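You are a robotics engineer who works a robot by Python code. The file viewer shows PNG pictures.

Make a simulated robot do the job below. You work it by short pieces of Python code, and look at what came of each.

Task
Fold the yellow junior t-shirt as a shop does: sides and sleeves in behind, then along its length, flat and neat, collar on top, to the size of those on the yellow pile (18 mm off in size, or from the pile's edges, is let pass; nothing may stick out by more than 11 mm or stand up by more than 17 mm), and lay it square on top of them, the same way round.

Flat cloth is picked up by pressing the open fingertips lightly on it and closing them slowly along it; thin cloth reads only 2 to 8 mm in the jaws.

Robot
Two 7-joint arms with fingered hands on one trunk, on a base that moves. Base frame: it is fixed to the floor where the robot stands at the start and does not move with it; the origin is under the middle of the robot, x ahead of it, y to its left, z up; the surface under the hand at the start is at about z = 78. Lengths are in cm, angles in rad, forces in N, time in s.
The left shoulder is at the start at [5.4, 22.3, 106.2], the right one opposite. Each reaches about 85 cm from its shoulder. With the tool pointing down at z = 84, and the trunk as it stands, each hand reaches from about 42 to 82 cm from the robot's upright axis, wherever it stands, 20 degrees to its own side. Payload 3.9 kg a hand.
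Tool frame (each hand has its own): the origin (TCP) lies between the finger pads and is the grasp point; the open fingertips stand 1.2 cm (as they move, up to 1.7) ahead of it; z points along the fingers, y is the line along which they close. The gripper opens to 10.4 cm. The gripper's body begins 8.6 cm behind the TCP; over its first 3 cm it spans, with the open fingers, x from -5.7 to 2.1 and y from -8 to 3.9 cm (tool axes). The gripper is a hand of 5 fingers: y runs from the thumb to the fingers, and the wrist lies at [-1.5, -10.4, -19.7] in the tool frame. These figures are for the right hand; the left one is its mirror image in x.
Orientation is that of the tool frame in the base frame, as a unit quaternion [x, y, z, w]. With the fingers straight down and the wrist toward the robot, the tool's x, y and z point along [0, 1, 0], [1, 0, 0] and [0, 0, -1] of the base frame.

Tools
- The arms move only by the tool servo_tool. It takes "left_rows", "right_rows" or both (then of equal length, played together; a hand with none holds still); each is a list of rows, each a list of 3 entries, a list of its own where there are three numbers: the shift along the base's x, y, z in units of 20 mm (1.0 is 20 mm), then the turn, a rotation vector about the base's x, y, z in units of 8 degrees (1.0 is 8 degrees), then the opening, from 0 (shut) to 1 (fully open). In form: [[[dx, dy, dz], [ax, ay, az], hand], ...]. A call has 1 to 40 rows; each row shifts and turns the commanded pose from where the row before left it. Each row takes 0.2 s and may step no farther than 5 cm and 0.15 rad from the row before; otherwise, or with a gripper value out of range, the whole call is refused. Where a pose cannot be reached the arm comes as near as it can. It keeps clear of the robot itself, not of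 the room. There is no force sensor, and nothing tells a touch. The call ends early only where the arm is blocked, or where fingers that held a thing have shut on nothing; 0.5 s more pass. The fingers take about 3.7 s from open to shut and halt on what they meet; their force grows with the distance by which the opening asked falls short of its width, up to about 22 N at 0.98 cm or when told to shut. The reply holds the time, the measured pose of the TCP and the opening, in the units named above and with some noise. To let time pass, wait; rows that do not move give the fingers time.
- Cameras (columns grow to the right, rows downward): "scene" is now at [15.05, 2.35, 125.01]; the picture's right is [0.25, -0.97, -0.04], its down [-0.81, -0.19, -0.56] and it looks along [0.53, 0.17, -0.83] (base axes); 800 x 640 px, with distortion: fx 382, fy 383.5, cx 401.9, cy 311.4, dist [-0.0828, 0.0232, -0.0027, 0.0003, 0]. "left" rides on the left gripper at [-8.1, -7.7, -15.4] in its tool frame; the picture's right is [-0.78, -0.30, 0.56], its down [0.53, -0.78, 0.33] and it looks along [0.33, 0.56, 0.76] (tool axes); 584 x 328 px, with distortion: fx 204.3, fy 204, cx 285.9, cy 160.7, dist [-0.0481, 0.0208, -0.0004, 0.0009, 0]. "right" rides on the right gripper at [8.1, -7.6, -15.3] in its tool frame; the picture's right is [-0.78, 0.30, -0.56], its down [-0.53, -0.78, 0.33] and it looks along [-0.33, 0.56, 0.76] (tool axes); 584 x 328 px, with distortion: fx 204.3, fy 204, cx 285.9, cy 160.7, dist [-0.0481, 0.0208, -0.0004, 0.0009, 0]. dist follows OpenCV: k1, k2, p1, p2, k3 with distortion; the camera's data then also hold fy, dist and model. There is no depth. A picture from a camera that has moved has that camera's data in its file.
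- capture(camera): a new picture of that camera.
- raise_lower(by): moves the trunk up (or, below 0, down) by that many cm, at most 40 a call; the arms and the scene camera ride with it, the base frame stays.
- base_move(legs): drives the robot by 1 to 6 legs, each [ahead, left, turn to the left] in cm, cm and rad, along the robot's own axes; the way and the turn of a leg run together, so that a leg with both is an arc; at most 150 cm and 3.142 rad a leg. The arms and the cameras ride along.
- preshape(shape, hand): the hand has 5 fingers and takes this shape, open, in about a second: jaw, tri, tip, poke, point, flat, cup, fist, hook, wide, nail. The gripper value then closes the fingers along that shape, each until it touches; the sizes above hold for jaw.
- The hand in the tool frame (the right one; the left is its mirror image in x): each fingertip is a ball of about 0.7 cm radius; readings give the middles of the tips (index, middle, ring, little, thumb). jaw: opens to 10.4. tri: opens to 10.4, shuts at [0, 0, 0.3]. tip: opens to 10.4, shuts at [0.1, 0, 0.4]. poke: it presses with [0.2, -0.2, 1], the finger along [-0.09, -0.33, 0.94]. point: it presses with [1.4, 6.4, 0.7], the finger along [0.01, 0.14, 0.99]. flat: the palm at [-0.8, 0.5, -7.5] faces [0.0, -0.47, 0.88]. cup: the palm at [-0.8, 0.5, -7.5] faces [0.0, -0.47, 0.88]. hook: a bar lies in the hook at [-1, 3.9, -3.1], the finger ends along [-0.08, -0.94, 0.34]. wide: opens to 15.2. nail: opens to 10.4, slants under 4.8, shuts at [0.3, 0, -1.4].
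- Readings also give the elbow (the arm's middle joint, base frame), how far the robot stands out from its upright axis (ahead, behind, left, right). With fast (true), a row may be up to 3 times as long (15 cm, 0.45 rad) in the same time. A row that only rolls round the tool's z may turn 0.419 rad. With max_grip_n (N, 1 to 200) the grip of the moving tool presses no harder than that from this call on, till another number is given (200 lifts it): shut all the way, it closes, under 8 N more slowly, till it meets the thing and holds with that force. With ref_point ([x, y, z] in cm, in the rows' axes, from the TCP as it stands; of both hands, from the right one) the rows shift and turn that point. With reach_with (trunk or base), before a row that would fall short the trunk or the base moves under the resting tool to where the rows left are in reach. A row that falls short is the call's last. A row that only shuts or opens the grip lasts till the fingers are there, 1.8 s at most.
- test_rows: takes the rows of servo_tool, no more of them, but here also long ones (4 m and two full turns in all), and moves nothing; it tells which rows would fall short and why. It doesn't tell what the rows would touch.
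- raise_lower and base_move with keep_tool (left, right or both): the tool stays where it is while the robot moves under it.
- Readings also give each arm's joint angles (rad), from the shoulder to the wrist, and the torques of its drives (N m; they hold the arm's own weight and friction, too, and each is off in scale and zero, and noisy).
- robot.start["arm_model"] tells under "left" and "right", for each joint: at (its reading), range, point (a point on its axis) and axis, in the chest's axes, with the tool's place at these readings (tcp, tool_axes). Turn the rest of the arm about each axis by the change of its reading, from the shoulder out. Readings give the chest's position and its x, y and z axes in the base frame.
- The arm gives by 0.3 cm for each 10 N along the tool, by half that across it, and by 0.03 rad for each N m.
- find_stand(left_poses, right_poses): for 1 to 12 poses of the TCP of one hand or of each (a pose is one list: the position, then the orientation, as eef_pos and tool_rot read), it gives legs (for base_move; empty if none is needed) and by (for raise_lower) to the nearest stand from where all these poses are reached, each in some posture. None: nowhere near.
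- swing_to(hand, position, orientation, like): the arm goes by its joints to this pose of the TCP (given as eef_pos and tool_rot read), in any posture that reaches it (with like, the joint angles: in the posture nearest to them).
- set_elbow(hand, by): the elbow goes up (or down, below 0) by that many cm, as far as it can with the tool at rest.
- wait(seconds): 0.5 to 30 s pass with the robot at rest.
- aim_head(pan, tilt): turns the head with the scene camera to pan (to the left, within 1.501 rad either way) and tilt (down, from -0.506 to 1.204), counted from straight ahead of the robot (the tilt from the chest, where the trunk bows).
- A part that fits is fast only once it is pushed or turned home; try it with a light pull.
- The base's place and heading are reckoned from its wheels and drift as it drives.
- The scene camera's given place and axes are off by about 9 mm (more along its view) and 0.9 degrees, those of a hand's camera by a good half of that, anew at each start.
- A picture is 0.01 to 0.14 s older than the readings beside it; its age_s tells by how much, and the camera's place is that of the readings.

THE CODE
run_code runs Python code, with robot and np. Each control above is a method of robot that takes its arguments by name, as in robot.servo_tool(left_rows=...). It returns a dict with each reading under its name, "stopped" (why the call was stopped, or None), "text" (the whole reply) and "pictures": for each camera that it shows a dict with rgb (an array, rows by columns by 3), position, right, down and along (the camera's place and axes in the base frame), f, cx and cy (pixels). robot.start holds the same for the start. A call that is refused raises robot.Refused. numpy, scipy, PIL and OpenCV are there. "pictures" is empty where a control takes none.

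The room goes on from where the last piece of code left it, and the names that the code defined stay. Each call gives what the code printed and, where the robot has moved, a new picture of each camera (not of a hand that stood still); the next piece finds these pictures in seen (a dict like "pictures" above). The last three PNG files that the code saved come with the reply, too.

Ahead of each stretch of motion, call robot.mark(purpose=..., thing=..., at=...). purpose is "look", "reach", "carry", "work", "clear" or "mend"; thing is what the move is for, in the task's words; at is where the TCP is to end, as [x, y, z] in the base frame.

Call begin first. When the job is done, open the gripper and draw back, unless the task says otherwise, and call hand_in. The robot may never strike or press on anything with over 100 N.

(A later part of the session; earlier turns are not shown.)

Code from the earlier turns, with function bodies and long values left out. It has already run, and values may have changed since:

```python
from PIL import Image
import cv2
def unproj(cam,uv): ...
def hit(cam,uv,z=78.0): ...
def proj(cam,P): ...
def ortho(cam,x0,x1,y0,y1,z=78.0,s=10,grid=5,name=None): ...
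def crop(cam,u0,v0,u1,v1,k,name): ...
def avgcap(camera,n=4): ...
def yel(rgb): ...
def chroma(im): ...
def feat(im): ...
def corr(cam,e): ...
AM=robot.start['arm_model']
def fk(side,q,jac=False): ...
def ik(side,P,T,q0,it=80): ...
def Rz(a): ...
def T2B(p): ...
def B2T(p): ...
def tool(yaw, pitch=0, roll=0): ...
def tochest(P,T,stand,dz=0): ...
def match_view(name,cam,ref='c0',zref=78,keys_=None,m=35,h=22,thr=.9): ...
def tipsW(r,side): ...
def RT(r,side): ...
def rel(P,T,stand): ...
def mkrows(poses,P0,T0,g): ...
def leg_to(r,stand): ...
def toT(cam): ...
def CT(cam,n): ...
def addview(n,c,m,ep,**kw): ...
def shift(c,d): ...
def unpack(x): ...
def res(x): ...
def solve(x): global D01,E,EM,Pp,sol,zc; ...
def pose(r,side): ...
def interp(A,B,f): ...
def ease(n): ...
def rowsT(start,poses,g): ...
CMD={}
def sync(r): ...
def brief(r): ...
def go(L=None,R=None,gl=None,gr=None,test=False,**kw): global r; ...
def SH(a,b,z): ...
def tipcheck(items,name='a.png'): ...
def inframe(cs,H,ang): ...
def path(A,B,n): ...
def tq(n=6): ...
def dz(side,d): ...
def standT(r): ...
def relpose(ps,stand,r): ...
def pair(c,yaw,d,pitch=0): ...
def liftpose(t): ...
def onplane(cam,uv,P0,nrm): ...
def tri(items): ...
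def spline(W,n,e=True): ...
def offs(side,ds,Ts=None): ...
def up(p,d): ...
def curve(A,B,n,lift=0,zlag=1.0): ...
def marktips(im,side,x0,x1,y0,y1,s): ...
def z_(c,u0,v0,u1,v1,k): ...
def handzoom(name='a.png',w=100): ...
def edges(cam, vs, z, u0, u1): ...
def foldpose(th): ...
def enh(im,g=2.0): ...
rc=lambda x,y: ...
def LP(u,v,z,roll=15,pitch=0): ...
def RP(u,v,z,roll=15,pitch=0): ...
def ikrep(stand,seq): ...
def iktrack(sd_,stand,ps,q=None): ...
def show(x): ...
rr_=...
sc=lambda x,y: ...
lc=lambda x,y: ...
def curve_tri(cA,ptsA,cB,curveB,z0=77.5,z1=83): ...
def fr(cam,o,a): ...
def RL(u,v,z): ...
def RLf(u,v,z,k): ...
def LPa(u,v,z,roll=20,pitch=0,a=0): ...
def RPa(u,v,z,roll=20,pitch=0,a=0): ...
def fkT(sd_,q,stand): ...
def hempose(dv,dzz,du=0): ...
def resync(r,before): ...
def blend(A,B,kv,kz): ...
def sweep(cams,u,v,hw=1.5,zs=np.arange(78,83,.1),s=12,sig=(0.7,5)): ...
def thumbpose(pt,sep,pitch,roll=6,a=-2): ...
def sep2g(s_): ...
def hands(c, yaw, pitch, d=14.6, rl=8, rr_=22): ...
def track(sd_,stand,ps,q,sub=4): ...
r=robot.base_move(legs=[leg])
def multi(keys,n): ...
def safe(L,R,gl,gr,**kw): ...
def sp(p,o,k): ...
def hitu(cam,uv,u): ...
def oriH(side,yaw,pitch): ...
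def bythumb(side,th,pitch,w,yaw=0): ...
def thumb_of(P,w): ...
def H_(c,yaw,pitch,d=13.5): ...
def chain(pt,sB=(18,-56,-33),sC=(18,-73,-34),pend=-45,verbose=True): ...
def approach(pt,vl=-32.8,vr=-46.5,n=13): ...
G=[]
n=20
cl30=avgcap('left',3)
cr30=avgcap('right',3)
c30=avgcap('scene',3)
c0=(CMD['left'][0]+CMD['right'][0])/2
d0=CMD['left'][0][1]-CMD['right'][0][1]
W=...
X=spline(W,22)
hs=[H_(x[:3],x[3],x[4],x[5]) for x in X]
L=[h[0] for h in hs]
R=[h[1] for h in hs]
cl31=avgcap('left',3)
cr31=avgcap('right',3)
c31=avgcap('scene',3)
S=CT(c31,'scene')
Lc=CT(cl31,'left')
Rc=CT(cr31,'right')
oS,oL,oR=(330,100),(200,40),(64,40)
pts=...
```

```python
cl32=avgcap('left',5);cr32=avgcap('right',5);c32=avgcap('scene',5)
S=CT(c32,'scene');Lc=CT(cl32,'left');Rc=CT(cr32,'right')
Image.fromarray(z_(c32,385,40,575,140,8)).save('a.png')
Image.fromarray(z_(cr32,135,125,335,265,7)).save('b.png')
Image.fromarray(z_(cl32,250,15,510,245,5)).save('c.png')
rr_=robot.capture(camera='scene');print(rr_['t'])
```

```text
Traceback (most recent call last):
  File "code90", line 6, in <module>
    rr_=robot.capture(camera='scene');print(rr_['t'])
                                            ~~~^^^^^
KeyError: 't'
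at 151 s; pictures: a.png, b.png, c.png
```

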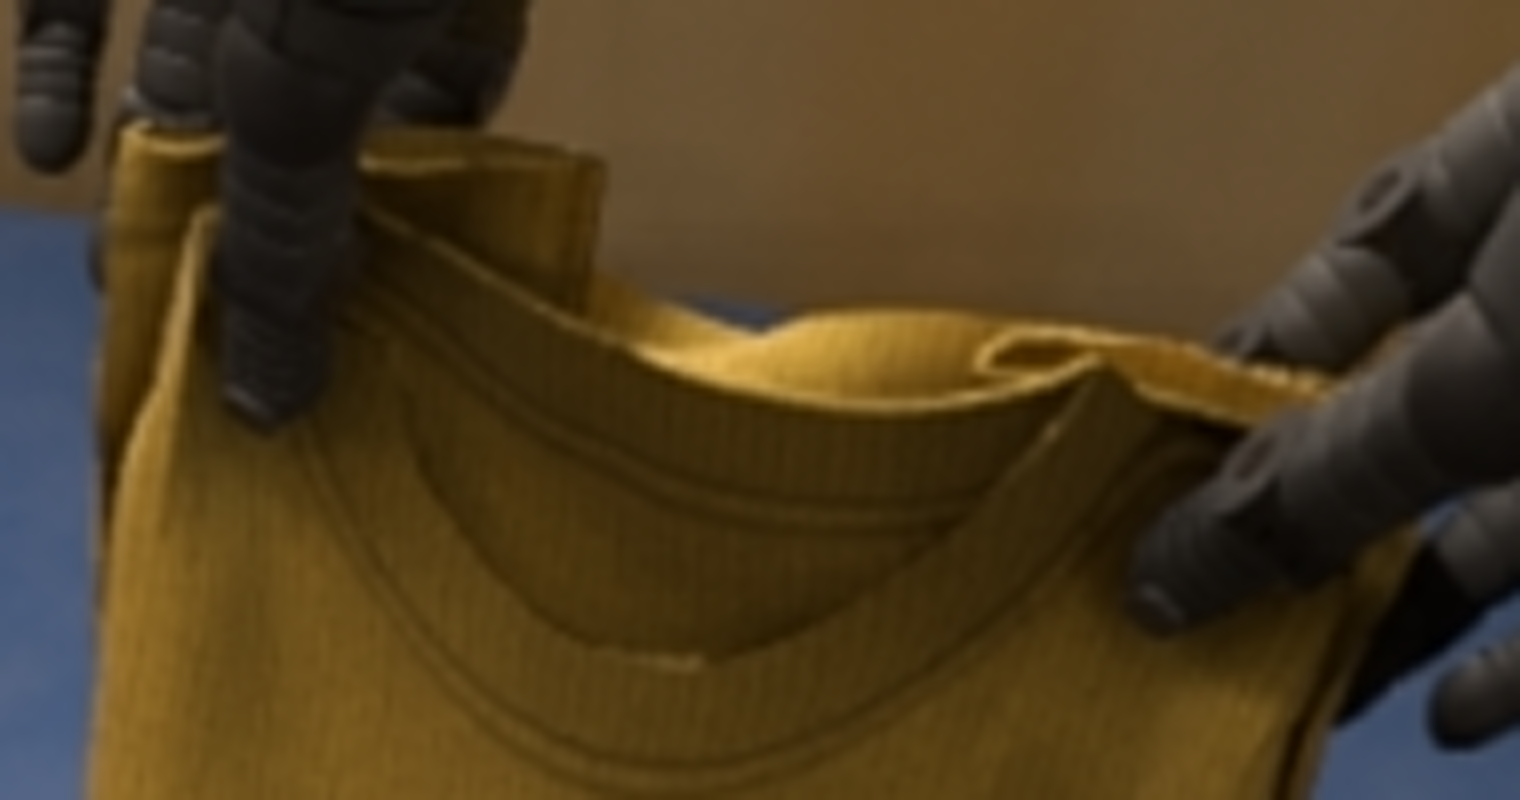

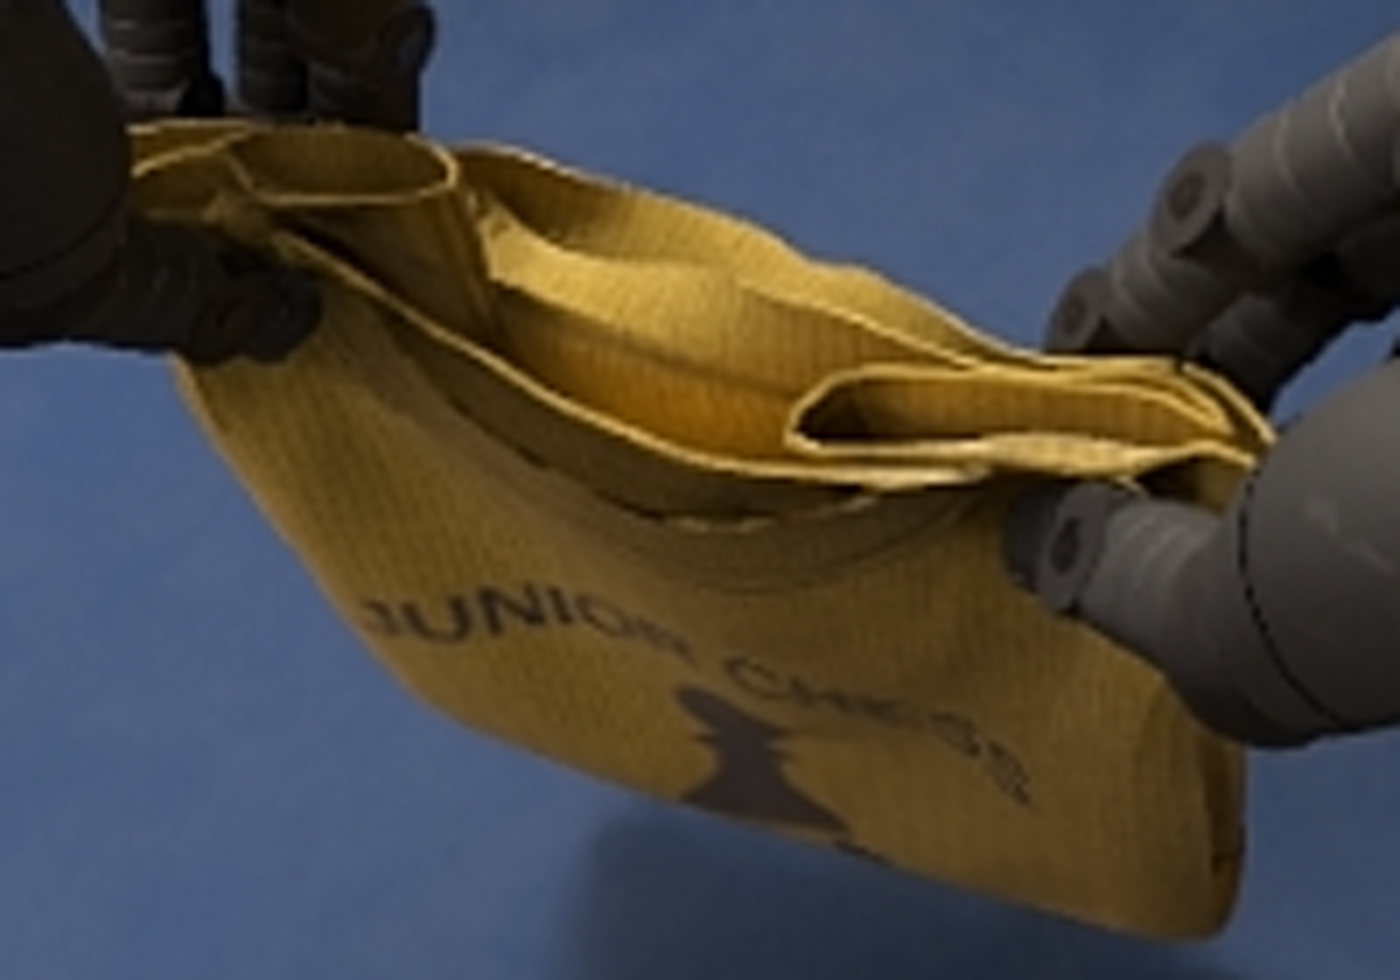

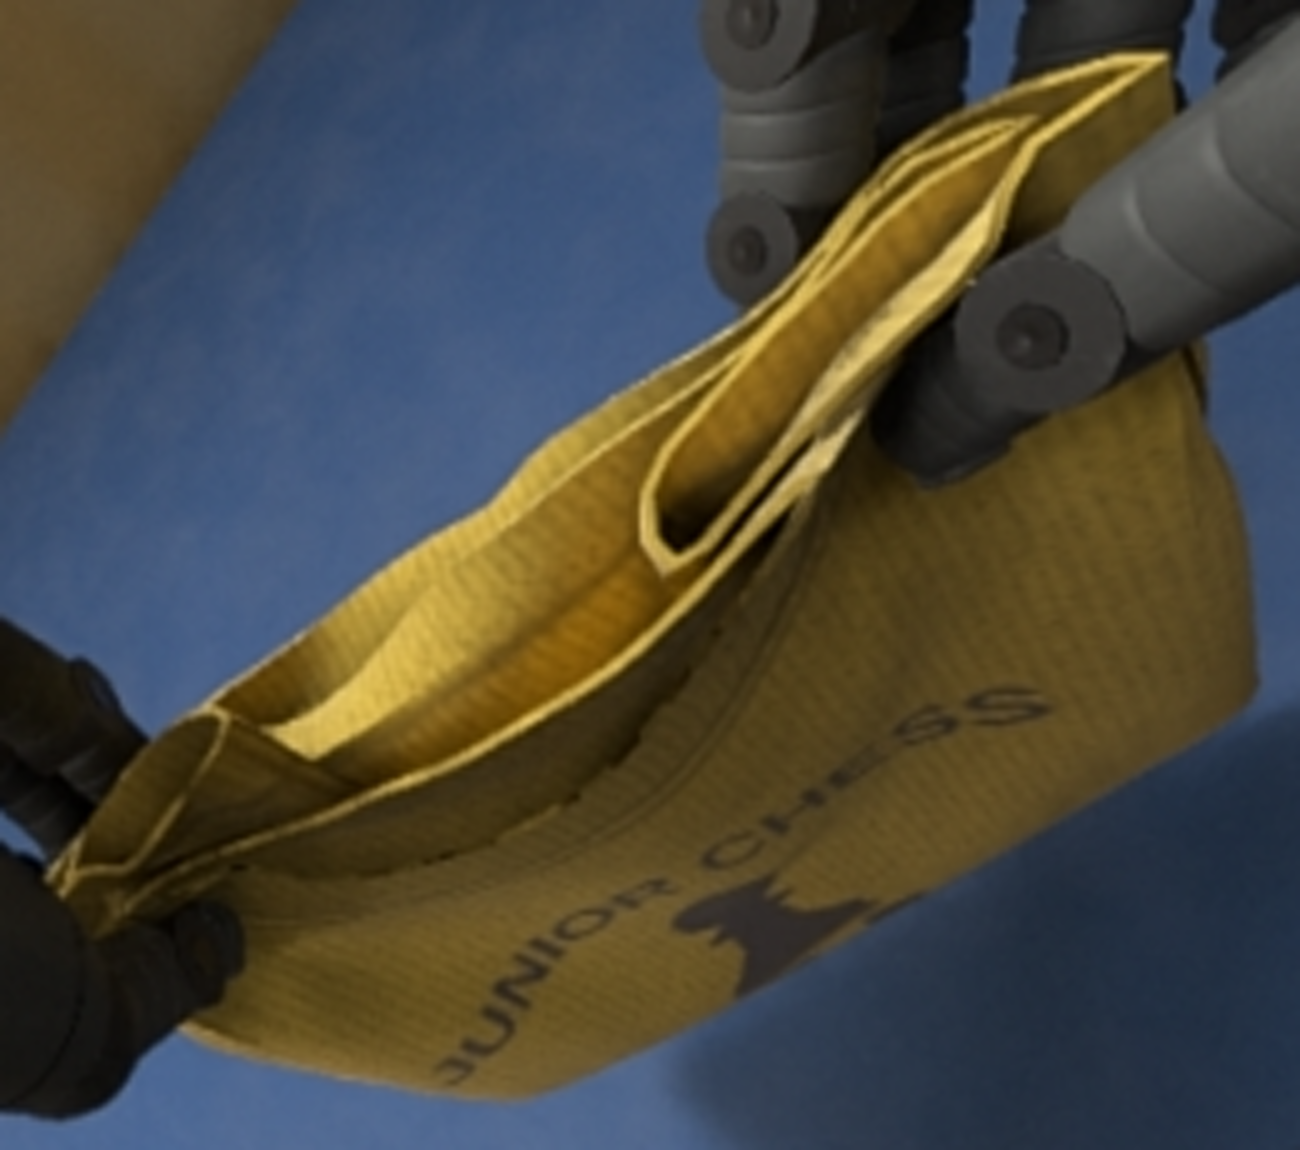

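```python
oS,oR,oL=(385,40),(135,125),(250,15)
pts={'flapL':[(S,sp((603,160),oS,8)),(Rc,sp((455,170),oR,7)),(Lc,sp((218,710),oL,5))],
'flapR':[(S,sp((980,358),oS,8)),(Rc,sp((790,432),oR,7)),(Lc,sp((660,565),oL,5))],
'collarR':[(S,sp((1100,360),oS,8)),(Rc,sp((985,470),oR,7)),(Lc,sp((830,445),oL,5))],
'hemRcorner':[(S,sp((1420,530),oS,8)),(Lc,sp((1168,58),oL,5))],
'collarL':[(S,sp((320,175),oS,8)),(Rc,sp((225,205),oR,7)),(Lc,sp((100,935),oL,5))],
'backneck':[(S,sp((800,400),oS,8)),(Rc,sp((640,440),oR,7)),(Lc,sp((480,748),oL,5))],
'botR':[(S,sp((745,580),(330,100),4)),(Rc,sp((1220,930),oR,7)),(Lc,sp((1255,690),oL,5))],
'botL':[(S,sp((268,445),(330,100),4)),(Rc,sp((425,705),oR,7)),(Lc,sp((190,1030),oL,5))]}
for k,v in pts.items():
    P,e=tri(v);print(k,P.round(2),e)
for k in CMD: print(k,B2T(tipsW(r,k)).round(2).tolist())
def hitplane(cam,uv,p0,n):
    d=unproj(cam,uv);o=cam['position'];t=((np.array(p0)-o)@n)/(d@n);return o+d*t[:,None]
n_=Rz(np.radians(-6))@[1,0,0]
print('hemL',hitplane(S,[sp((125,128),oS,8),sp((400,130),oS,8)],[44.5,-31.5,105],n_).round(2),'shL',hitplane(S,[sp((200,212),oS,8)],[43.9,-31.5,105],n_).round(2))
```

```text
flapL [ 44.56 -36.09 106.26] [array([-0.3, -0.5]), array([0.5, 0.3]), array([0.2, 0. ])]
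flapR [ 41.65 -41.92 105.56] [array([-0.5,  0.1]), array([-0.3, -0.4]), array([ 1.3, -0.8])]
collarR [ 41.47 -43.99 105.63] [array([3.8, 2.9]), array([-6.5, -1.2]), array([-0.5, -3.3])]
hemRcorner [ 42.84 -48.59 103.9 ] [array([ 2.9, -1.3]), array([-4.2,  7.2])]
collarL [ 43.55 -32.21 105.94] [array([-0.6, -0.1]), array([-3. ,  0.8]), array([ 1.7, -3.8])]
backneck [ 41.77 -39.26 104.67] [array([-3.6, -1.1]), array([-2.6, -1.9]), array([ 9.3, -5. ])]
botR [ 41.01 -48.06  83.75] [array([ 0.1, -0.5]), array([1. , 1.4]), array([-2.8,  0.3])]
botL [ 42.51 -27.7   90.5 ] [array([ -8.8, -36.4]), array([ -6.8, -10.4]), array([50.3, 12.1])]
left [[45.45, -32.22, 103.07], [45.46, -30.41, 103.38], [45.14, -28.96, 104.13], [45.33, -27.58, 105.58], [43.68, -31.64, 103.46]]
right [[43.61, -44.85, 103.64], [43.55, -46.28, 102.54], [42.92, -47.83, 101.55], [42.65, -49.75, 101.8], [42.03, -45.37, 103.43]]
hemL [[ 44.76 -29.   105.74]
 [ 44.32 -33.23 106.35]] shL [[ 44.02 -30.37 105.03]]
at 151 s; pictures: none, as the robot has not moved
```

```python
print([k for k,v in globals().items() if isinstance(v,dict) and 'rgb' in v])
S0=CT(robot.start['pictures']['scene'],'scene')
im=ortho(S0,30,100,-50,30,z=78.15,s=14,grid=5,name='a.png')
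# hanging packet rectified on its own plane
def rect(cam,p0,ex,ey,w,h,s=25,grid=2):
    X,Y=np.meshgrid((np.arange(int(w*s))+.5)/s,(np.arange(int(h*s))+.5)/s)
    P=np.array(p0)+X[...,None]*ex+Y[...,None]*ey
    uv=proj(cam,P.reshape(-1,3)).reshape(*X.shape,2).astype('f4')
    im=cv2.remap(cam['rgb'],uv[...,0],uv[...,1],cv2.INTER_CUBIC);im=np.clip(im*1.5,0,255).astype('u1');ov=im.copy()
    for a in np.arange(0,w,grid): cv2.line(ov,(int(a*s),0),(int(a*s),im.shape[0]),(255,255,255),1)
    for a in np.arange(0,h,grid): cv2.line(ov,(0,int(a*s)),(im.shape[1],int(a*s)),(255,255,255),1)
    im=cv2.addWeighted(im,.75,ov,.25,0)
    for a in np.arange(0,h,grid): cv2.putText(im,'%g'%(p0[2]+a*ey[2]),(2,int(a*s)-2),0,.4,(255,255,255),1)
    return im
ex=Rz(np.radians(-6))@[0,-1,0]
p0=np.array([42.2,-38.5,108])-14*ex
Image.fromarray(np.hstack([rect(c_,p0,ex,np.array([0,0,-1.]),28,30,s=22) for c_ in (S,Lc,Rc)])).save('b.png')
```

```text
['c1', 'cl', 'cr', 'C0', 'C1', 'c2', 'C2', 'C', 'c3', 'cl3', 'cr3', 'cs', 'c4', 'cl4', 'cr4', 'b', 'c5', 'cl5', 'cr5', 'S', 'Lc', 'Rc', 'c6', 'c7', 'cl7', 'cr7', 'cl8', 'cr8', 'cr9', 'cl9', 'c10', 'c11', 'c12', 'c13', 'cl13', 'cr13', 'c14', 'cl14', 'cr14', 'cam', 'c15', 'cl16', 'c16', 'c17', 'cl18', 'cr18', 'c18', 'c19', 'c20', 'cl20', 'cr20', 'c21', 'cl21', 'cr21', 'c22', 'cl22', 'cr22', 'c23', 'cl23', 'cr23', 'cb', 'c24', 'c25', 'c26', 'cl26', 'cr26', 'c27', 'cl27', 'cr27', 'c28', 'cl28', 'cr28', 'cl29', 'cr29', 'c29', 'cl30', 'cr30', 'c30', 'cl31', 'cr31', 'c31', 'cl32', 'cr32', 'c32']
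at 151 s; pictures: a.png, b.png
```

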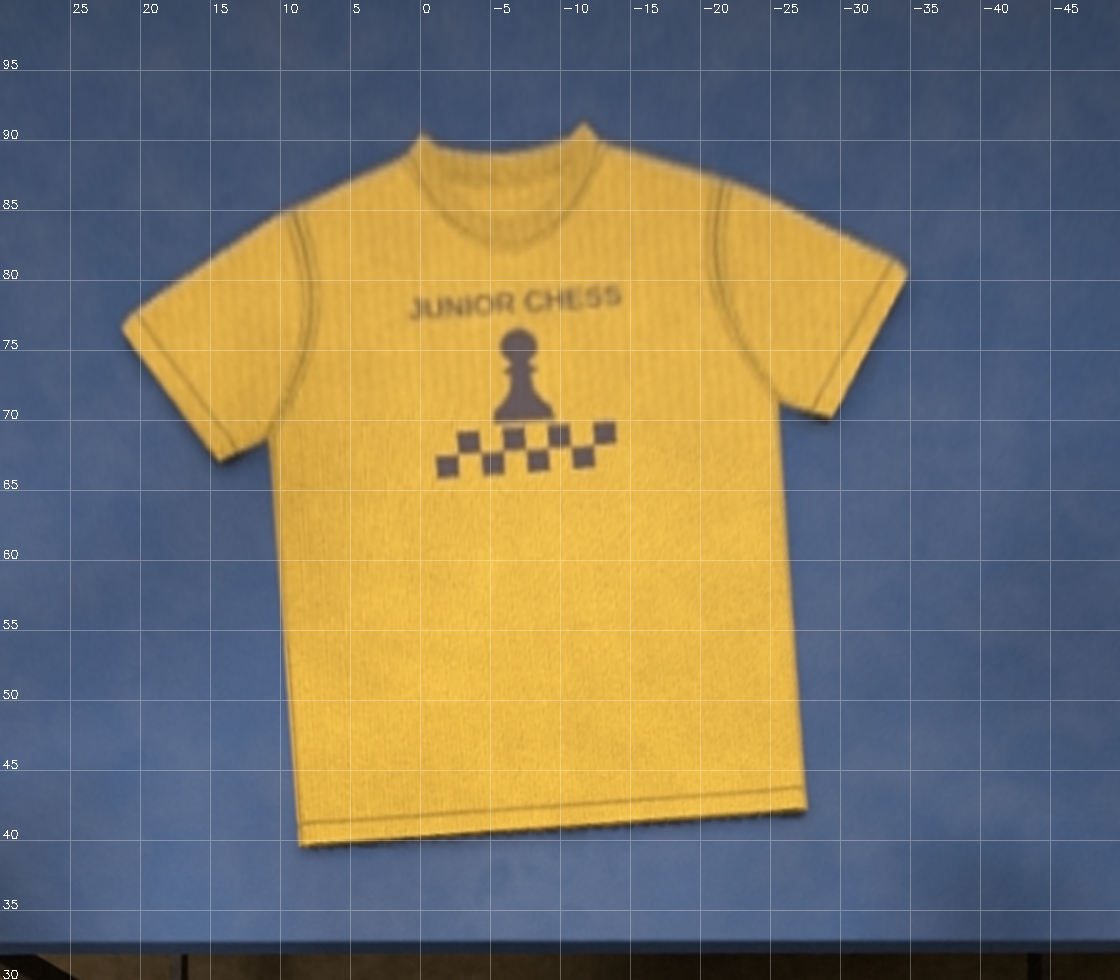

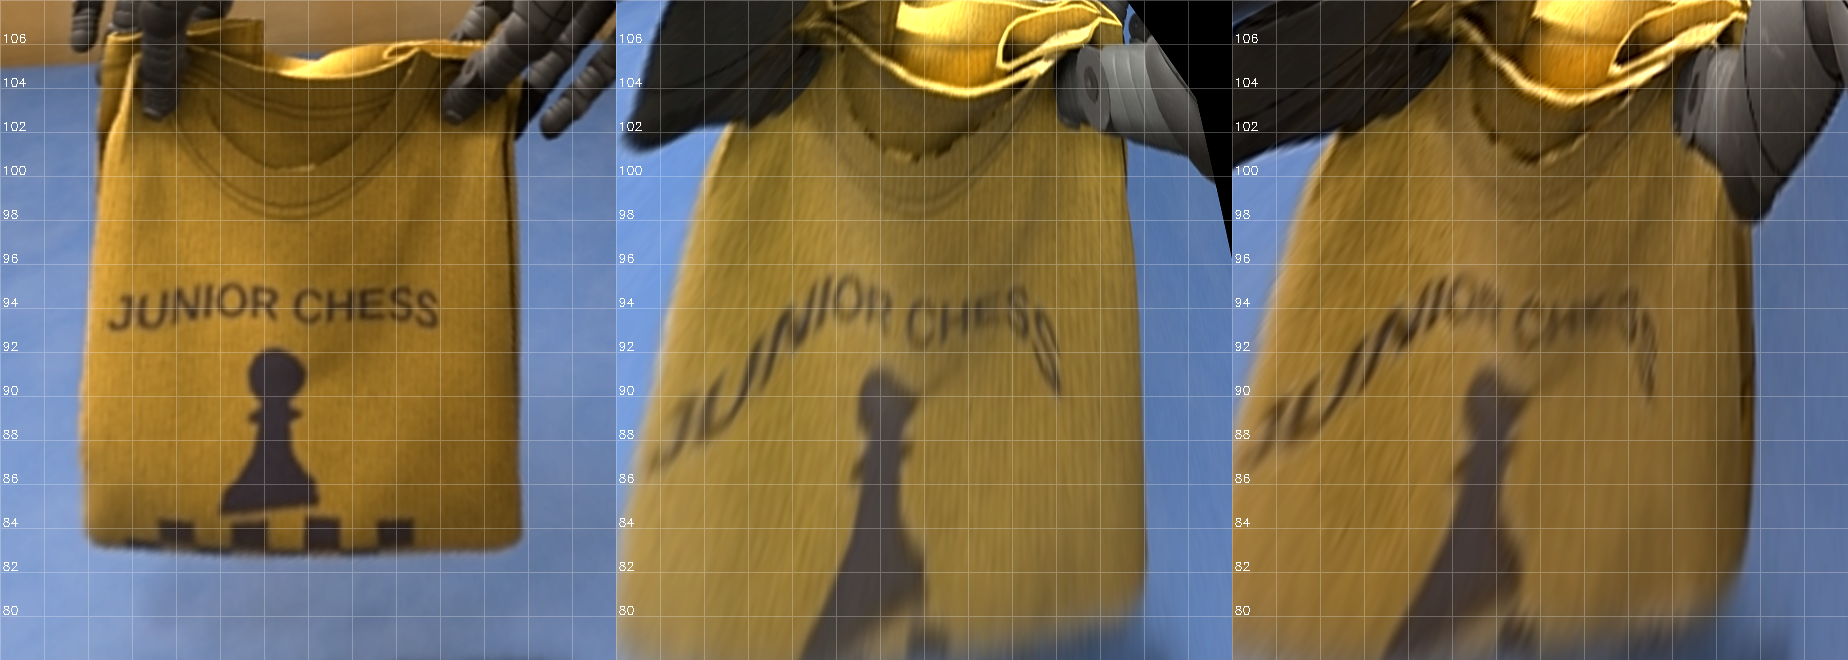

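```python
import re,time,itertools
D=14.25
LAY=[(-63.3,106,-15),(-63.5,104.3,-16),(-66.7,102.9,-22),(-72.1,99.9,-30),(-75.5,97.2,-35),(-78.7,94.2,-40),(-83.2,88.4,-47),(-85.2,85.2,-50),(-90.5,85.2,-50)]
def tchain(items):
    L=[];R=[]
    for c,yaw,p,st in items:
        l,rr=H_(c,yaw,p,D)
        if st is not None: l=relpose([l],st,r)[0];rr=relpose([rr],st,r)[0]
        L.append(l);R.append(rr)
    t=robot.test_rows(left_rows=rowsT(CMD['left'],L,[0]*len(L)),right_rows=rowsT(CMD['right'],R,[0]*len(R)))
    s=t['text']
    if s.startswith('every row'): return 'OK'
    return ' | '.join(x[:200] for x in s.split('\n') if 'short' in x)
t0=time.time()
TURN=[([42,-33,106],-25,-8,None)]
for hd in (-25,-33,-40):
  for v in (-54,-58,-62,-66,-70):
    st=(18,v,hd)
    s=tchain(TURN+[([77.4,a,b],-90,p,st) for a,b,p in LAY])
    print(st,re.sub(r'; the last pose[^|]*','',s).replace('hand would fall short',''))
print(time.time()-t0)
```

```text
(18, -54, -25) left : row 5, 6, 7, 8, 9, 10 (row 5: the arm is stretched; short by 0.5 cm and 0.017 rad; no clear posture reaches the last pose from here; it does with the base 14.1 cm ahead and
(18, -58, -25) left : row 6, 7, 8, 9, 10 (row 6: the arm is stretched; short by 0.8 cm and 0.017 rad; no clear posture reaches the last pose from here; it does with the base 14.1 cm ahead and -1
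(18, -62, -25) left : row 7, 8, 9, 10 (row 7: the arm is stretched; short by 0.9 cm and 0.017 rad; no clear posture reaches the last pose from here; it does with the base 20.0 cm ahead and 0.0 t | right : row 2 (row 2: the arm would meet the robot's body; short by 0.7 cm and 0.017 rad; another posture of the arm reaches the last pose; with reach_with the robot looks for a p
(18, -66, -25) left : row 8, 9, 10 (row 8: the arm is stretched; short by 3.3 cm and 0.052 rad; no clear posture reaches the last pose from here; it does with the base 10.0 cm ahead and 0.0 to t | right : row 2, 3 (row 2: the arm would meet the robot's body; short by 3.9 cm and 0.07 rad; another posture of the arm reaches the last pose; with reach_with the robot looks for a
(18, -70, -25) left : row 9, 10 (row 9: joint 4 at its end (1 is at the shoulder); short by 2.0 cm and 0.035 rad| right : row 2, 3, 4 (row 2: the arm would meet the robot's body; short by 7.4 cm and 0.105 rad; another posture of the arm reaches the last pose; with reach_with the robot looks f
(18, -54, -33) left : row 7, 8, 9, 10 (row 7: joint 4 at its end (1 is at the shoulder); short by 4.0 cm and 0.087 rad; no clear posture reaches the last pose from here; it does with the base 20
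(18, -58, -33) left : row 8, 9, 10 (row 8: the arm is stretched; short by 7.2 cm and 0.122 rad; no clear posture reaches the last pose from here; it does with the base 20.0 cm ahead and 0.0 to t | right : row 2, 3 (row 2: the arm would meet the robot's body; short by 1.2 cm and 0.017 rad; another posture of the arm reaches the last pose; with reach_with the robot looks for 
(18, -62, -33) left : row 8, 9, 10 (row 8: the arm is stretched; short by 2.2 cm and 0.035 rad; no clear posture reaches the last pose from here; it does with the base 10.0 cm ahead and 0.0 to t | right : row 2, 3 (row 2: the arm would meet the robot's body; short by 4.8 cm and 0.052 rad; another posture of the arm reaches the last pose; with reach_with the robot looks for 
(18, -66, -33) left : row 9, 10 (row 9: joint 4 at its end (1 is at the shoulder); short by 1.0 cm and 0.017 rad| right : row 2, 3, 4 (row 2: the arm would meet the robot's body; short by 8.2 cm and 0.087 rad; another posture of the arm reaches the last pose; with reach_with the robot looks f
(18, -70, -33) left : row 10 (row 10: the arm is stretched; short by 2.2 cm and 0.0 rad| right : row 2, 3, 4, 5 (row 2: the arm would meet the robot's body; short by 11.5 cm and 0.105 rad; another posture of the arm reaches the last pose; with reach_with the robot loo
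(18, -54, -40) left : row 8, 9, 10 (row 8: joint 4 at its end (1 is at the shoulder); short by 7.1 cm and 0.105 rad; no clear posture reaches the last pose from here; it does with the base 20.0  | right : row 2, 3 (row 2: the arm would meet the robot's body; short by 2.3 cm and 0.017 rad; another posture of the arm reaches the last pose; with reach_with the robot looks for 
(18, -58, -40) left : row 8, 9, 10 (row 8: joint 4 at its end (1 is at the shoulder); short by 2.2 cm and 0.035 rad; no clear posture reaches the last pose from here; it does with the base 10.0  | right : row 2, 3, 4 (row 2: the arm would meet the robot's body; short by 5.6 cm and 0.035 rad; another posture of the arm reaches the last pose; with reach_with the robot looks f
(18, -62, -40) left : row 9, 10 (row 9: the arm is stretched; short by 1.0 cm and 0.017 rad| right : row 2, 3, 4, 5 (row 2: the arm would meet the robot's body; short by 8.7 cm and 0.052 rad; another posture of the arm reaches the last pose; with reach_with the robot look
(18, -66, -40) left : row 10 (row 10: the arm is stretched; short by 2.2 cm and 0.0 rad| right : row 2, 3, 4, 5 (row 2: the arm would meet the robot's body; short by 12.1 cm and 0.07 rad; another posture of the arm reaches the last pose; with reach_with the robot look
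(18, -70, -40) right : row 2, 3, 4, 5 (row 2: the arm would meet the robot's body; short by 15.4 cm and 0.087 rad; another posture of the arm reaches the last pose; with reach_with the robot loo
13.264067888259888
at 151 s; pictures: scene
```

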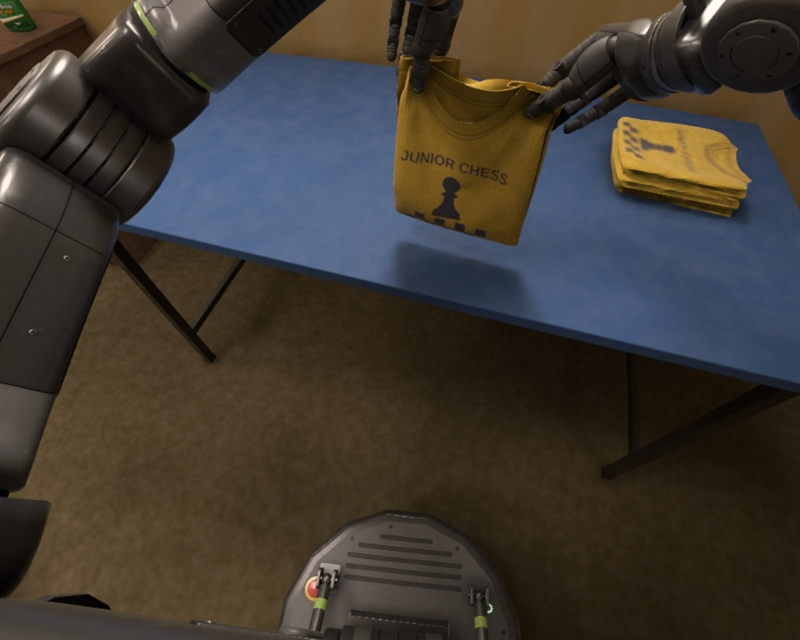

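```python
def rowsbad(s):
    out=[]
    for part in s.split('|'):
        m=re.search(r'(left|right) hand would fall short: row ([\d, ]+)\(.*?short by ([\d.]+)',part)
        if m: out.append(m.group(1)[0].upper()+':'+m.group(2).strip()+' (%s)'%m.group(3))
    return ' '.join(out) or s[:40]
LAY=[(-62.5,107,-15),(-63.5,104.3,-16),(-66.7,102.9,-22),(-72.1,99.9,-30),(-75.5,97.2,-35),(-78.7,94.2,-40),(-83.2,88.4,-47),(-85.2,85.2,-50),(-90.5,85.2,-50)]
for u0 in (18,20):
 for hd in (-20,-25,-30):
  for v in (-54,-57,-60):
    st=(u0,v,hd)
    s=tchain(TURN+[([77.4,a,b],-90,p,st) for a,b,p in LAY[:7]])
    print('B',st,rowsbad(s))
sB=(18,-56,-28)
for u0 in (18,20):
 for hd in (-36,-42,-48):
  for v in (-64,-67,-70):
    st=(u0,v,hd)
    s=tchain(TURN+[([77.4,a,b],-90,p,sB) for a,b,p in LAY[:4]]+[([77.4,a,b],-90,p,st) for a,b,p in LAY[3:]])
    print('C',st,rowsbad(s))
```

```text
B (18, -54, -20) L:5, 6, 7, 8 (3.5)
B (18, -57, -20) L:5, 6, 7, 8 (0.9)
B (18, -60, -20) L:6, 7, 8 (2.2)
B (18, -54, -25) L:5, 6, 7, 8 (0.5)
B (18, -57, -25) L:6, 7, 8 (1.8)
B (18, -60, -25) L:7, 8 (3.1)
B (18, -54, -30) L:6, 7, 8 (1.5)
B (18, -57, -30) L:7, 8 (2.8)
B (18, -60, -30) L:8 (6.9) R:2, 3 (2.5)
B (20, -54, -20) L:5, 6, 7, 8 (1.0)
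B (20, -57, -20) L:6, 7, 8 (2.5) R:7, 8 (3.4)
B (20, -60, -20) L:7, 8 (3.7) R:3, 4, 5 (2.7)
B (20, -54, -25) L:6, 7, 8 (2.3)
B (20, -57, -25) L:7, 8 (3.6)
B (20, -60, -25) L:7, 8 (0.5)
B (20, -54, -30) L:7, 8 (3.4)
B (20, -57, -30) L:7, 8 (0.4)
B (20, -60, -30) L:8 (4.0) R:2 (1.2)
C (18, -64, -36) L:10, 11 (1.4)
C (18, -67, -36) L:11 (3.4)
C (18, -70, -36) L:11 (0.5) R:6 (1.2)
C (18, -64, -42) L:11 (3.1)
C (18, -67, -42) R:6 (2.7)
C (18, -70, -42) R:6 (5.6)
C (18, -64, -48) R:6 (4.2)
C (18, -67, -48) R:6, 7 (7.2)
C (18, -70, -48) R:6, 7 (10.0)
C (20, -64, -36) L:11 (4.4)
C (20, -67, -36) L:11 (1.4)
C (20, -70, -36) OK
C (20, -64, -42) L:11 (1.1)
C (20, -67, -42) R:6 (1.2)
C (20, -70, -42) R:6 (4.3)
C (20, -64, -48) R:6 (2.5)
C (20, -67, -48) R:6 (5.9)
C (20, -70, -48) R:6, 7 (8.6)
at 151 s; pictures: scene
```

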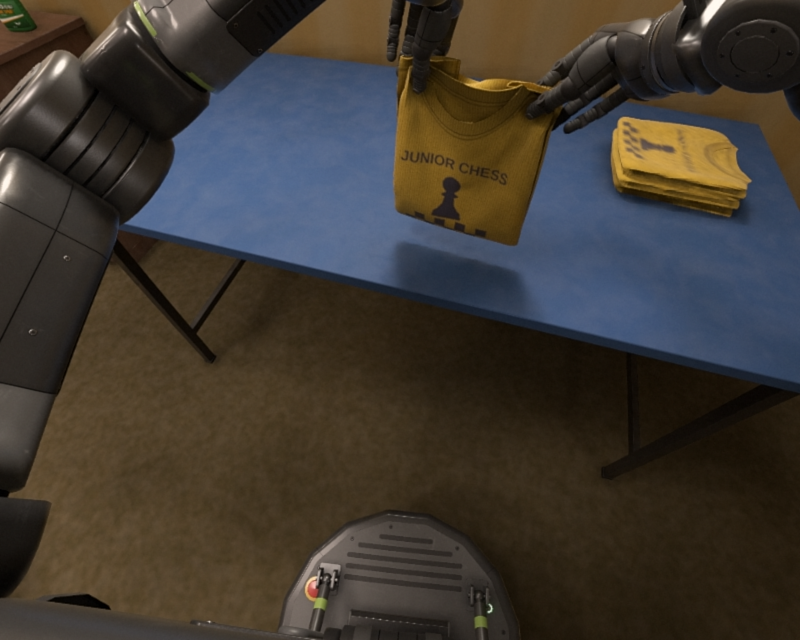

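```python
for k in ['c1','c2','c3','c4','c5','c6','c7','c10','c11','c12','c13','c14','c15','c16','c17','c18','c19','c20','c21','c22','c23','c24','c25','c26']:
    c=globals()[k]
    if c['rgb'].shape[1]==800:
        t=CT(c,'scene');a=t['along'];print(k,np.round(t['position'],1),round(np.degrees(np.arctan2(a[1],a[0])),1))
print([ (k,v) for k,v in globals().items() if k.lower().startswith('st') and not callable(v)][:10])
LAY=[(-62.5,107,-15),(-63.5,104.3,-16),(-66.7,102.9,-19),(-72.1,99.9,-24),(-75.5,97.2,-28),(-78.7,94.2,-33),(-83.2,88.4,-43),(-85.2,85.2,-50),(-90.5,85.2,-50)]
for sB,sC in (((18,-56,-30),(18,-71,-39)),((18,-55,-31),(18,-70,-40)),((18,-57,-28),(18,-72,-37))):
  for du,dv in ((0,0),(1.5,0),(-1.5,0),(0,1.5),(0,-1.5)):
    s=tchain(TURN+[([77.4+du,a+dv,b],-90,p,sB) for a,b,p in LAY[:5]]+[([77.4+du,a+dv,b],-90,p,sC) for a,b,p in LAY[4:]])
    print(sB,sC,du,dv,rowsbad(s))
```

```text
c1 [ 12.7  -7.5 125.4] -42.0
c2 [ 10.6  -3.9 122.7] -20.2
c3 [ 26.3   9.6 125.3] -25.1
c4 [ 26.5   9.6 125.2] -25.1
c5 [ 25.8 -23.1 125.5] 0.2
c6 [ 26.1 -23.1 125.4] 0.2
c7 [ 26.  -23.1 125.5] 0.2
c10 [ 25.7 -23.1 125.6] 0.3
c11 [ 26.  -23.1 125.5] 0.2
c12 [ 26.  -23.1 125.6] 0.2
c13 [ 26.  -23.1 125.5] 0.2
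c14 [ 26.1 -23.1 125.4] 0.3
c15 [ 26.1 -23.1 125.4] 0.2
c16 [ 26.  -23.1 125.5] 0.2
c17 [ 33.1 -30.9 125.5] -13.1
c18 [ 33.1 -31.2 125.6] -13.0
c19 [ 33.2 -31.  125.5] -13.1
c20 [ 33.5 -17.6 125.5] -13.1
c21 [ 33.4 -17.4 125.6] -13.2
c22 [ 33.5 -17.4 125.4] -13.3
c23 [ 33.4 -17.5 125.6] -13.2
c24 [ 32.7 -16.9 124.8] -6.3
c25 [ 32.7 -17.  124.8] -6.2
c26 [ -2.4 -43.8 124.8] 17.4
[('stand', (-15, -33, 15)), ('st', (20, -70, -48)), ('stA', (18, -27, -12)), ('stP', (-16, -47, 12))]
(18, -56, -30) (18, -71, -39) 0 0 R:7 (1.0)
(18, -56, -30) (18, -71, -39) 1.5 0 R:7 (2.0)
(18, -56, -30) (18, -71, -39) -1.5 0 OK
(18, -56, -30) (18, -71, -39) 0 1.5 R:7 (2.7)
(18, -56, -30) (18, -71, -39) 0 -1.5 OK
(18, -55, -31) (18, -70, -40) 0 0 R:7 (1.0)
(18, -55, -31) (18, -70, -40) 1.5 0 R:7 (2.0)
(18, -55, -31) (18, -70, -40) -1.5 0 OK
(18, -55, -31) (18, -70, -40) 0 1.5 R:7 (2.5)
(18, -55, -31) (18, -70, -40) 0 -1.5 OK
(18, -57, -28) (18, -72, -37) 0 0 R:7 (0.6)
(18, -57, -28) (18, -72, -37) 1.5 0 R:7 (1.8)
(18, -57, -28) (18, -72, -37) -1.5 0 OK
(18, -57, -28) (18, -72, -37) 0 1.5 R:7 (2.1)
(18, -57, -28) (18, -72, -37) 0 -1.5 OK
at 151 s; pictures: scene
```

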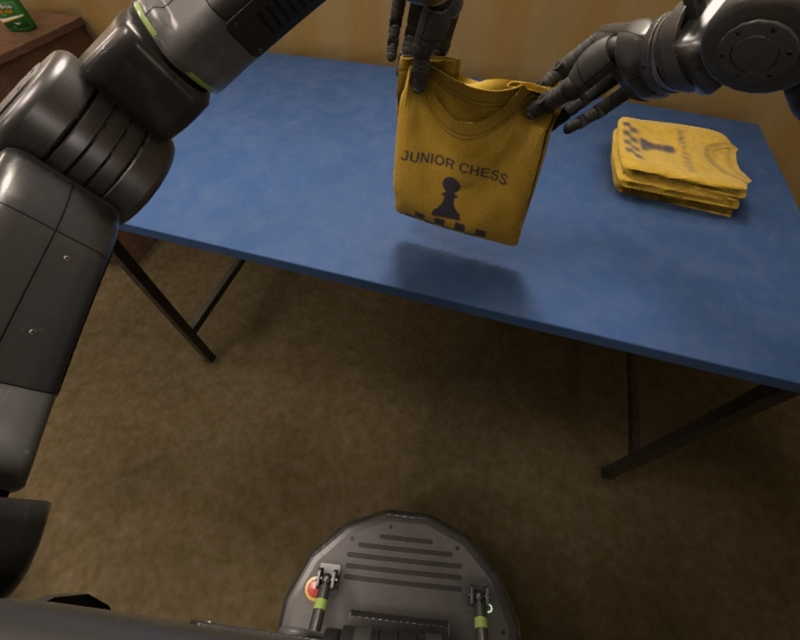

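```python
sB=(18,-56.5,-30)
st=standT(r)
cB=relpose([(np.array([77.4,-61.8,107.]),np.eye(3))],sB,r)[0][0];yB=-90+st[2]-sB[2];print(cB,yB)
W=[[43.5,-38.5,103.5,-6,0],[41.3,-30,105.8,-22,-6],[37,-19,106.9,-38,-12],[*cB,yB,-15]]
X=spline(W,22);hs=[H_(x[:3],x[3],x[4],D) for x in X]
L=[h[0] for h in hs];R=[h[1] for h in hs]
robot.mark(purpose='carry',thing='folded yellow t-shirt',at=T2B(H_([77.4,-61.8,107],-90,-15,D)[0][0]).tolist())
safe(L,R,[0]*22,[0]*22)
ok=r['stopped'] is None and all(np.linalg.norm(pose(r,k)[0]-CMD[k][0])<.5 for k in CMD)
print(ok,leg_to(r,sB),r['stands out'])
```

```text
[ 31.333 -11.069 107.   ] -48.56563134589342
every row is in reach
left fingertips at the last pose, as now bent (base frame): [[37.5, 3.9, 106.2], [38.3, 5.4, 106.6], [38.8, 6.8, 107.4], [39.9, 7.7, 108.8], [36.3, 5.0, 107.0]]
right fingertips at the last pose, as now bent (base frame): [[30.7, -7.0, 107.0], [29.8, -8.0, 105.9], [28.3, -9.0, 105.1], [27.4, -10.8, 105.2], [29.0, -6.7, 107.1]]
t 157.0 stopped None chest [-0.49, -48.44, 106.73]
left [ 36.64  -6.44 107.03] err [-0.03 -0.08  0.03] [ 0.1 -0.1  0.3] w 0.56 q [1.84, 0.627, -0.939, 1.131, 1.398, -1.815, -0.654] 
   tips [[-0.67, 1.29, 0.35], [1.09, 0.96, 0.44], [2.69, 0.65, -0.02], [4.36, 0.7, -1.14], [-0.3, -0.43, 0.13]] tq [16.74, -0.59, 5.77, 3.59, 0.04, 0.64, 0.06]
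right [ 25.95 -15.79 107.05] err [-0.04 -0.    0.05] [-0.4  0.1  0.1] w 0.26 q [2.194, -0.328, -1.461, 1.257, 1.283, -1.787, 2.88] 
   tips [[0.78, 0.82, 0.42], [-1.02, 0.9, 0.35], [-2.89, 0.43, 0.09], [-4.22, 0.35, -1.34], [0.02, -0.63, 0.21]] tq [18.18, 4.03, 7.35, -4.02, -0.91, -0.18, 0.05]
True [36.67518024894827, -4.462070237017335, -0.7231661564992912] [66.0, 42.0, 48.0, 29.0]
at 157 s; pictures: scene, right, left
```

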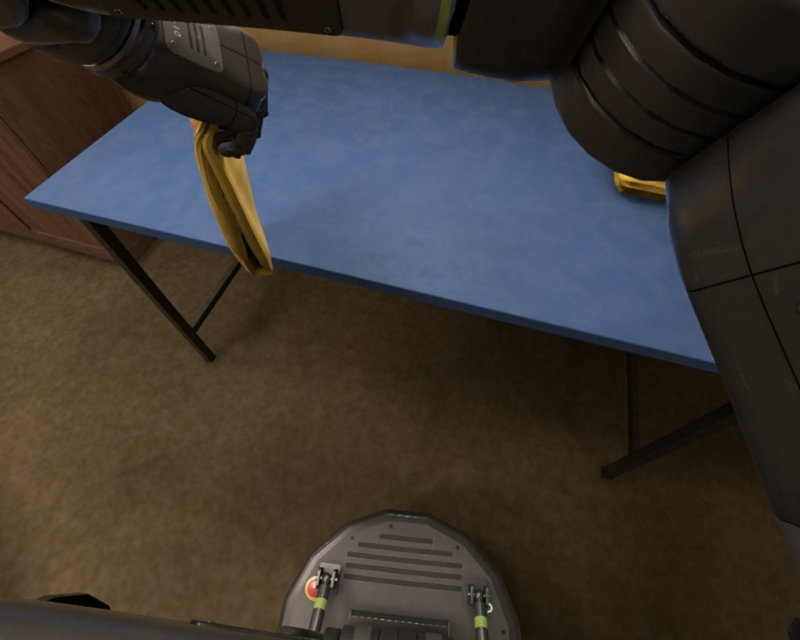

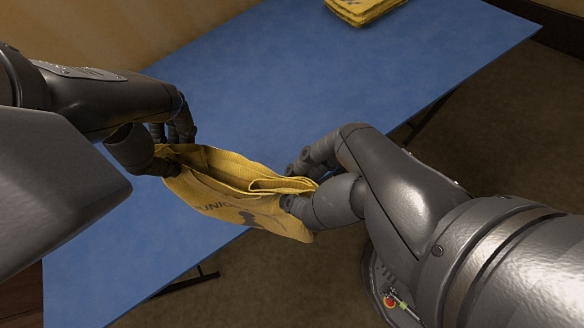

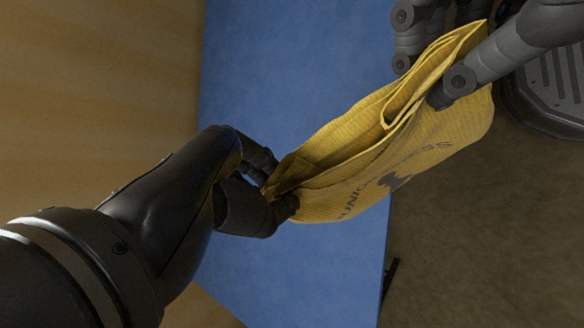

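```python
before={k:pose(r,k) for k in CMD}
r=robot.base_move(legs=[leg_to(r,sB)]);resync(r,before);brief(r);print(standT(r),r['stopped']);print(r['text'][-600:])
c33=avgcap('scene',4);cl33=avgcap('left',4);cr33=avgcap('right',4)
S=CT(c33,'scene');Lc=CT(cl33,'left');Rc=CT(cr33,'right')
Image.fromarray(np.hstack([ortho(c_,60,95,-95,-55,z=83.2,s=15,grid=2) for c_ in (S,Lc,Rc)])).save('a.png')
```

```text
t 161.2 stopped None chest [35.41, -48.59, 106.73]
left [ 84.14 -61.   107.05] err [-0.08 -0.04  0.03] [ 0.  -0.2  0.3] w 0.56 q [1.84, 0.627, -0.939, 1.131, 1.398, -1.815, -0.654] 
   tips [[-0.67, 1.29, 0.35], [1.09, 0.96, 0.44], [2.69, 0.65, -0.02], [4.36, 0.7, -1.14], [-0.43, -0.36, 0.1]] tq [16.87, 0.02, 5.94, 3.47, 0.07, 0.7, 0.06]
right [ 69.94 -61.05 107.06] err [-0.03  0.02  0.05] [-0.2  0.3  0.1] w 0.25 q [2.194, -0.328, -1.461, 1.257, 1.283, -1.787, 2.88] 
   tips [[0.78, 0.82, 0.42], [-0.92, 0.97, 0.43], [-2.89, 0.43, 0.09], [-4.22, 0.35, -1.34], [0.05, -0.65, 0.2]] tq [18.08, 3.37, 7.46, -3.4, -0.93, -0.15, 0.04]
[ 18.3   -56.057 -29.418] None
right_shape: jaw
right_fingertips: [[0.78, 0.82, 0.42], [-0.92, 0.97, 0.43], [-2.89, 0.43, 0.09], [-4.22, 0.35, -1.34], [0.05, -0.65, 0.2]]
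right_joint angles: [2.194, -0.328, -1.461, 1.257, 1.283, -1.787, 2.88]
right_joint torques: [18.08, 3.37, 7.46, -3.4, -0.93, -0.15, 0.04]
right_elbow: [63.3, -64.9, 120.1]
trunk travel left (down, up): [-18.5, 20.6]
robot x, y, heading: [34.31, -47.96, -0.208]
stands out: [66.0, 42.0, 48.0, 29.0]
chest position: [35.41, -48.59, 106.73]
chest axes: [[0.9661, -0.207, -0.1542], [0.2091, 0.9779, -0.0023], [0.1513, -0.03, 0.988]]
head pan, tilt: [0.098, 0.822]
at 163 s; pictures: scene, right, left, a.png
```

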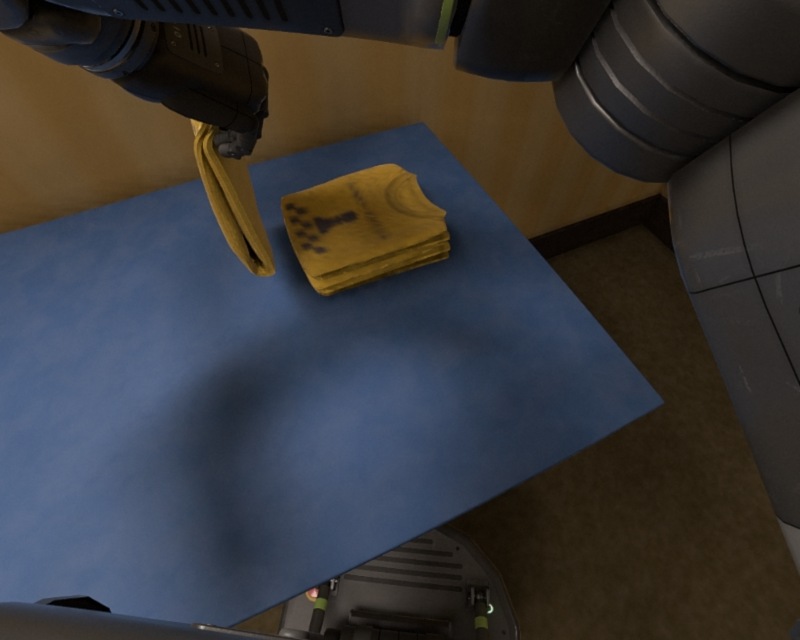

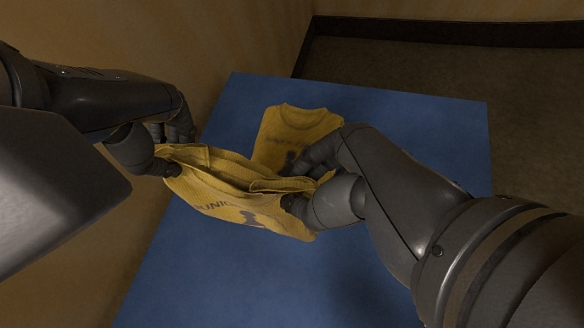

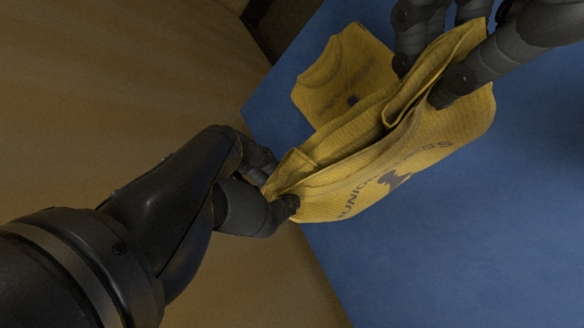

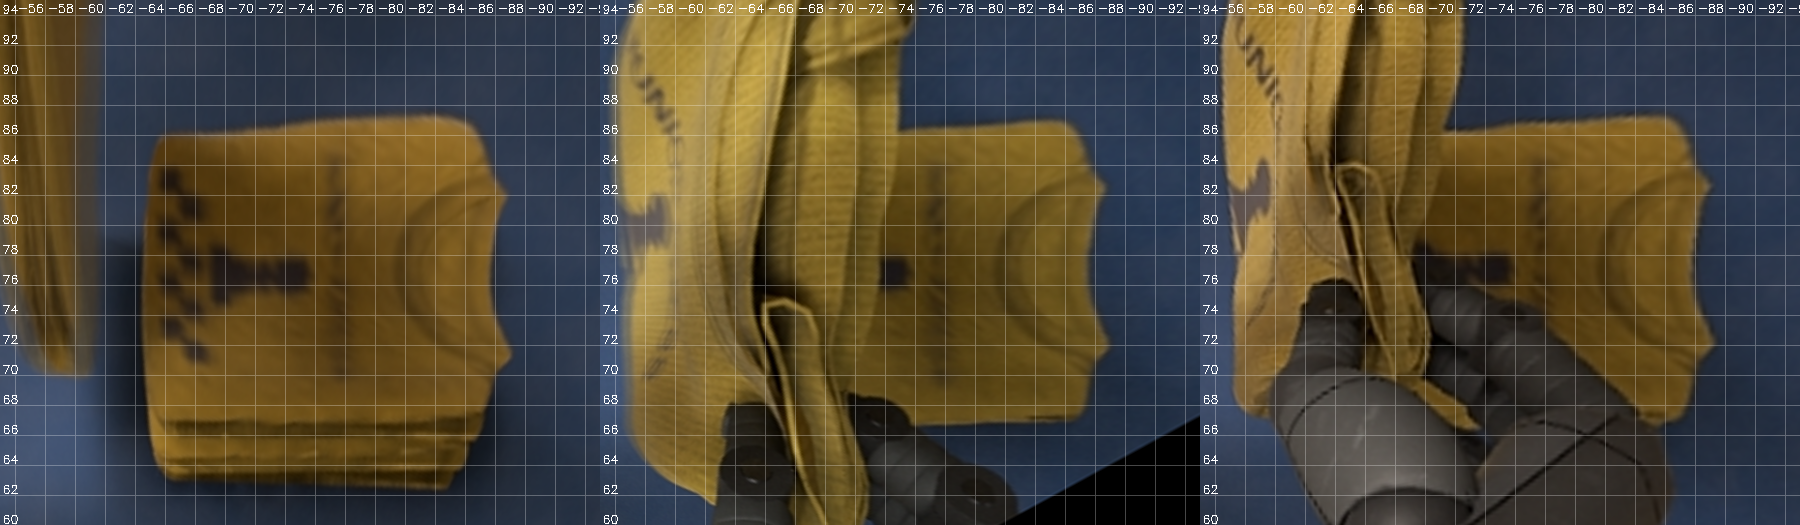

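```python
def br(im,g=1.6): return np.clip(im*g,0,255).astype('u1')
Image.fromarray(br(z_(c33,180,110,470,310,5))).save('a.png')
Image.fromarray(br(np.hstack([z_(cl33,280,10,410,140,6),z_(cr33,235,85,365,215,6)]))).save('b.png')
Image.fromarray(br(np.hstack([ortho(c_,62,92,-92,-60,z=83.2,s=19,grid=2) for c_ in (S,Lc,Rc)]),1.4)).save('c.png')
print(S['position'],Lc['position'],Rc['position'])
```

```text
[ 30.581 -63.217 124.729] [ 72.497 -56.981 122.174] [ 66.414 -57.243 126.36 ]
at 163 s; pictures: a.png, b.png, c.png
```

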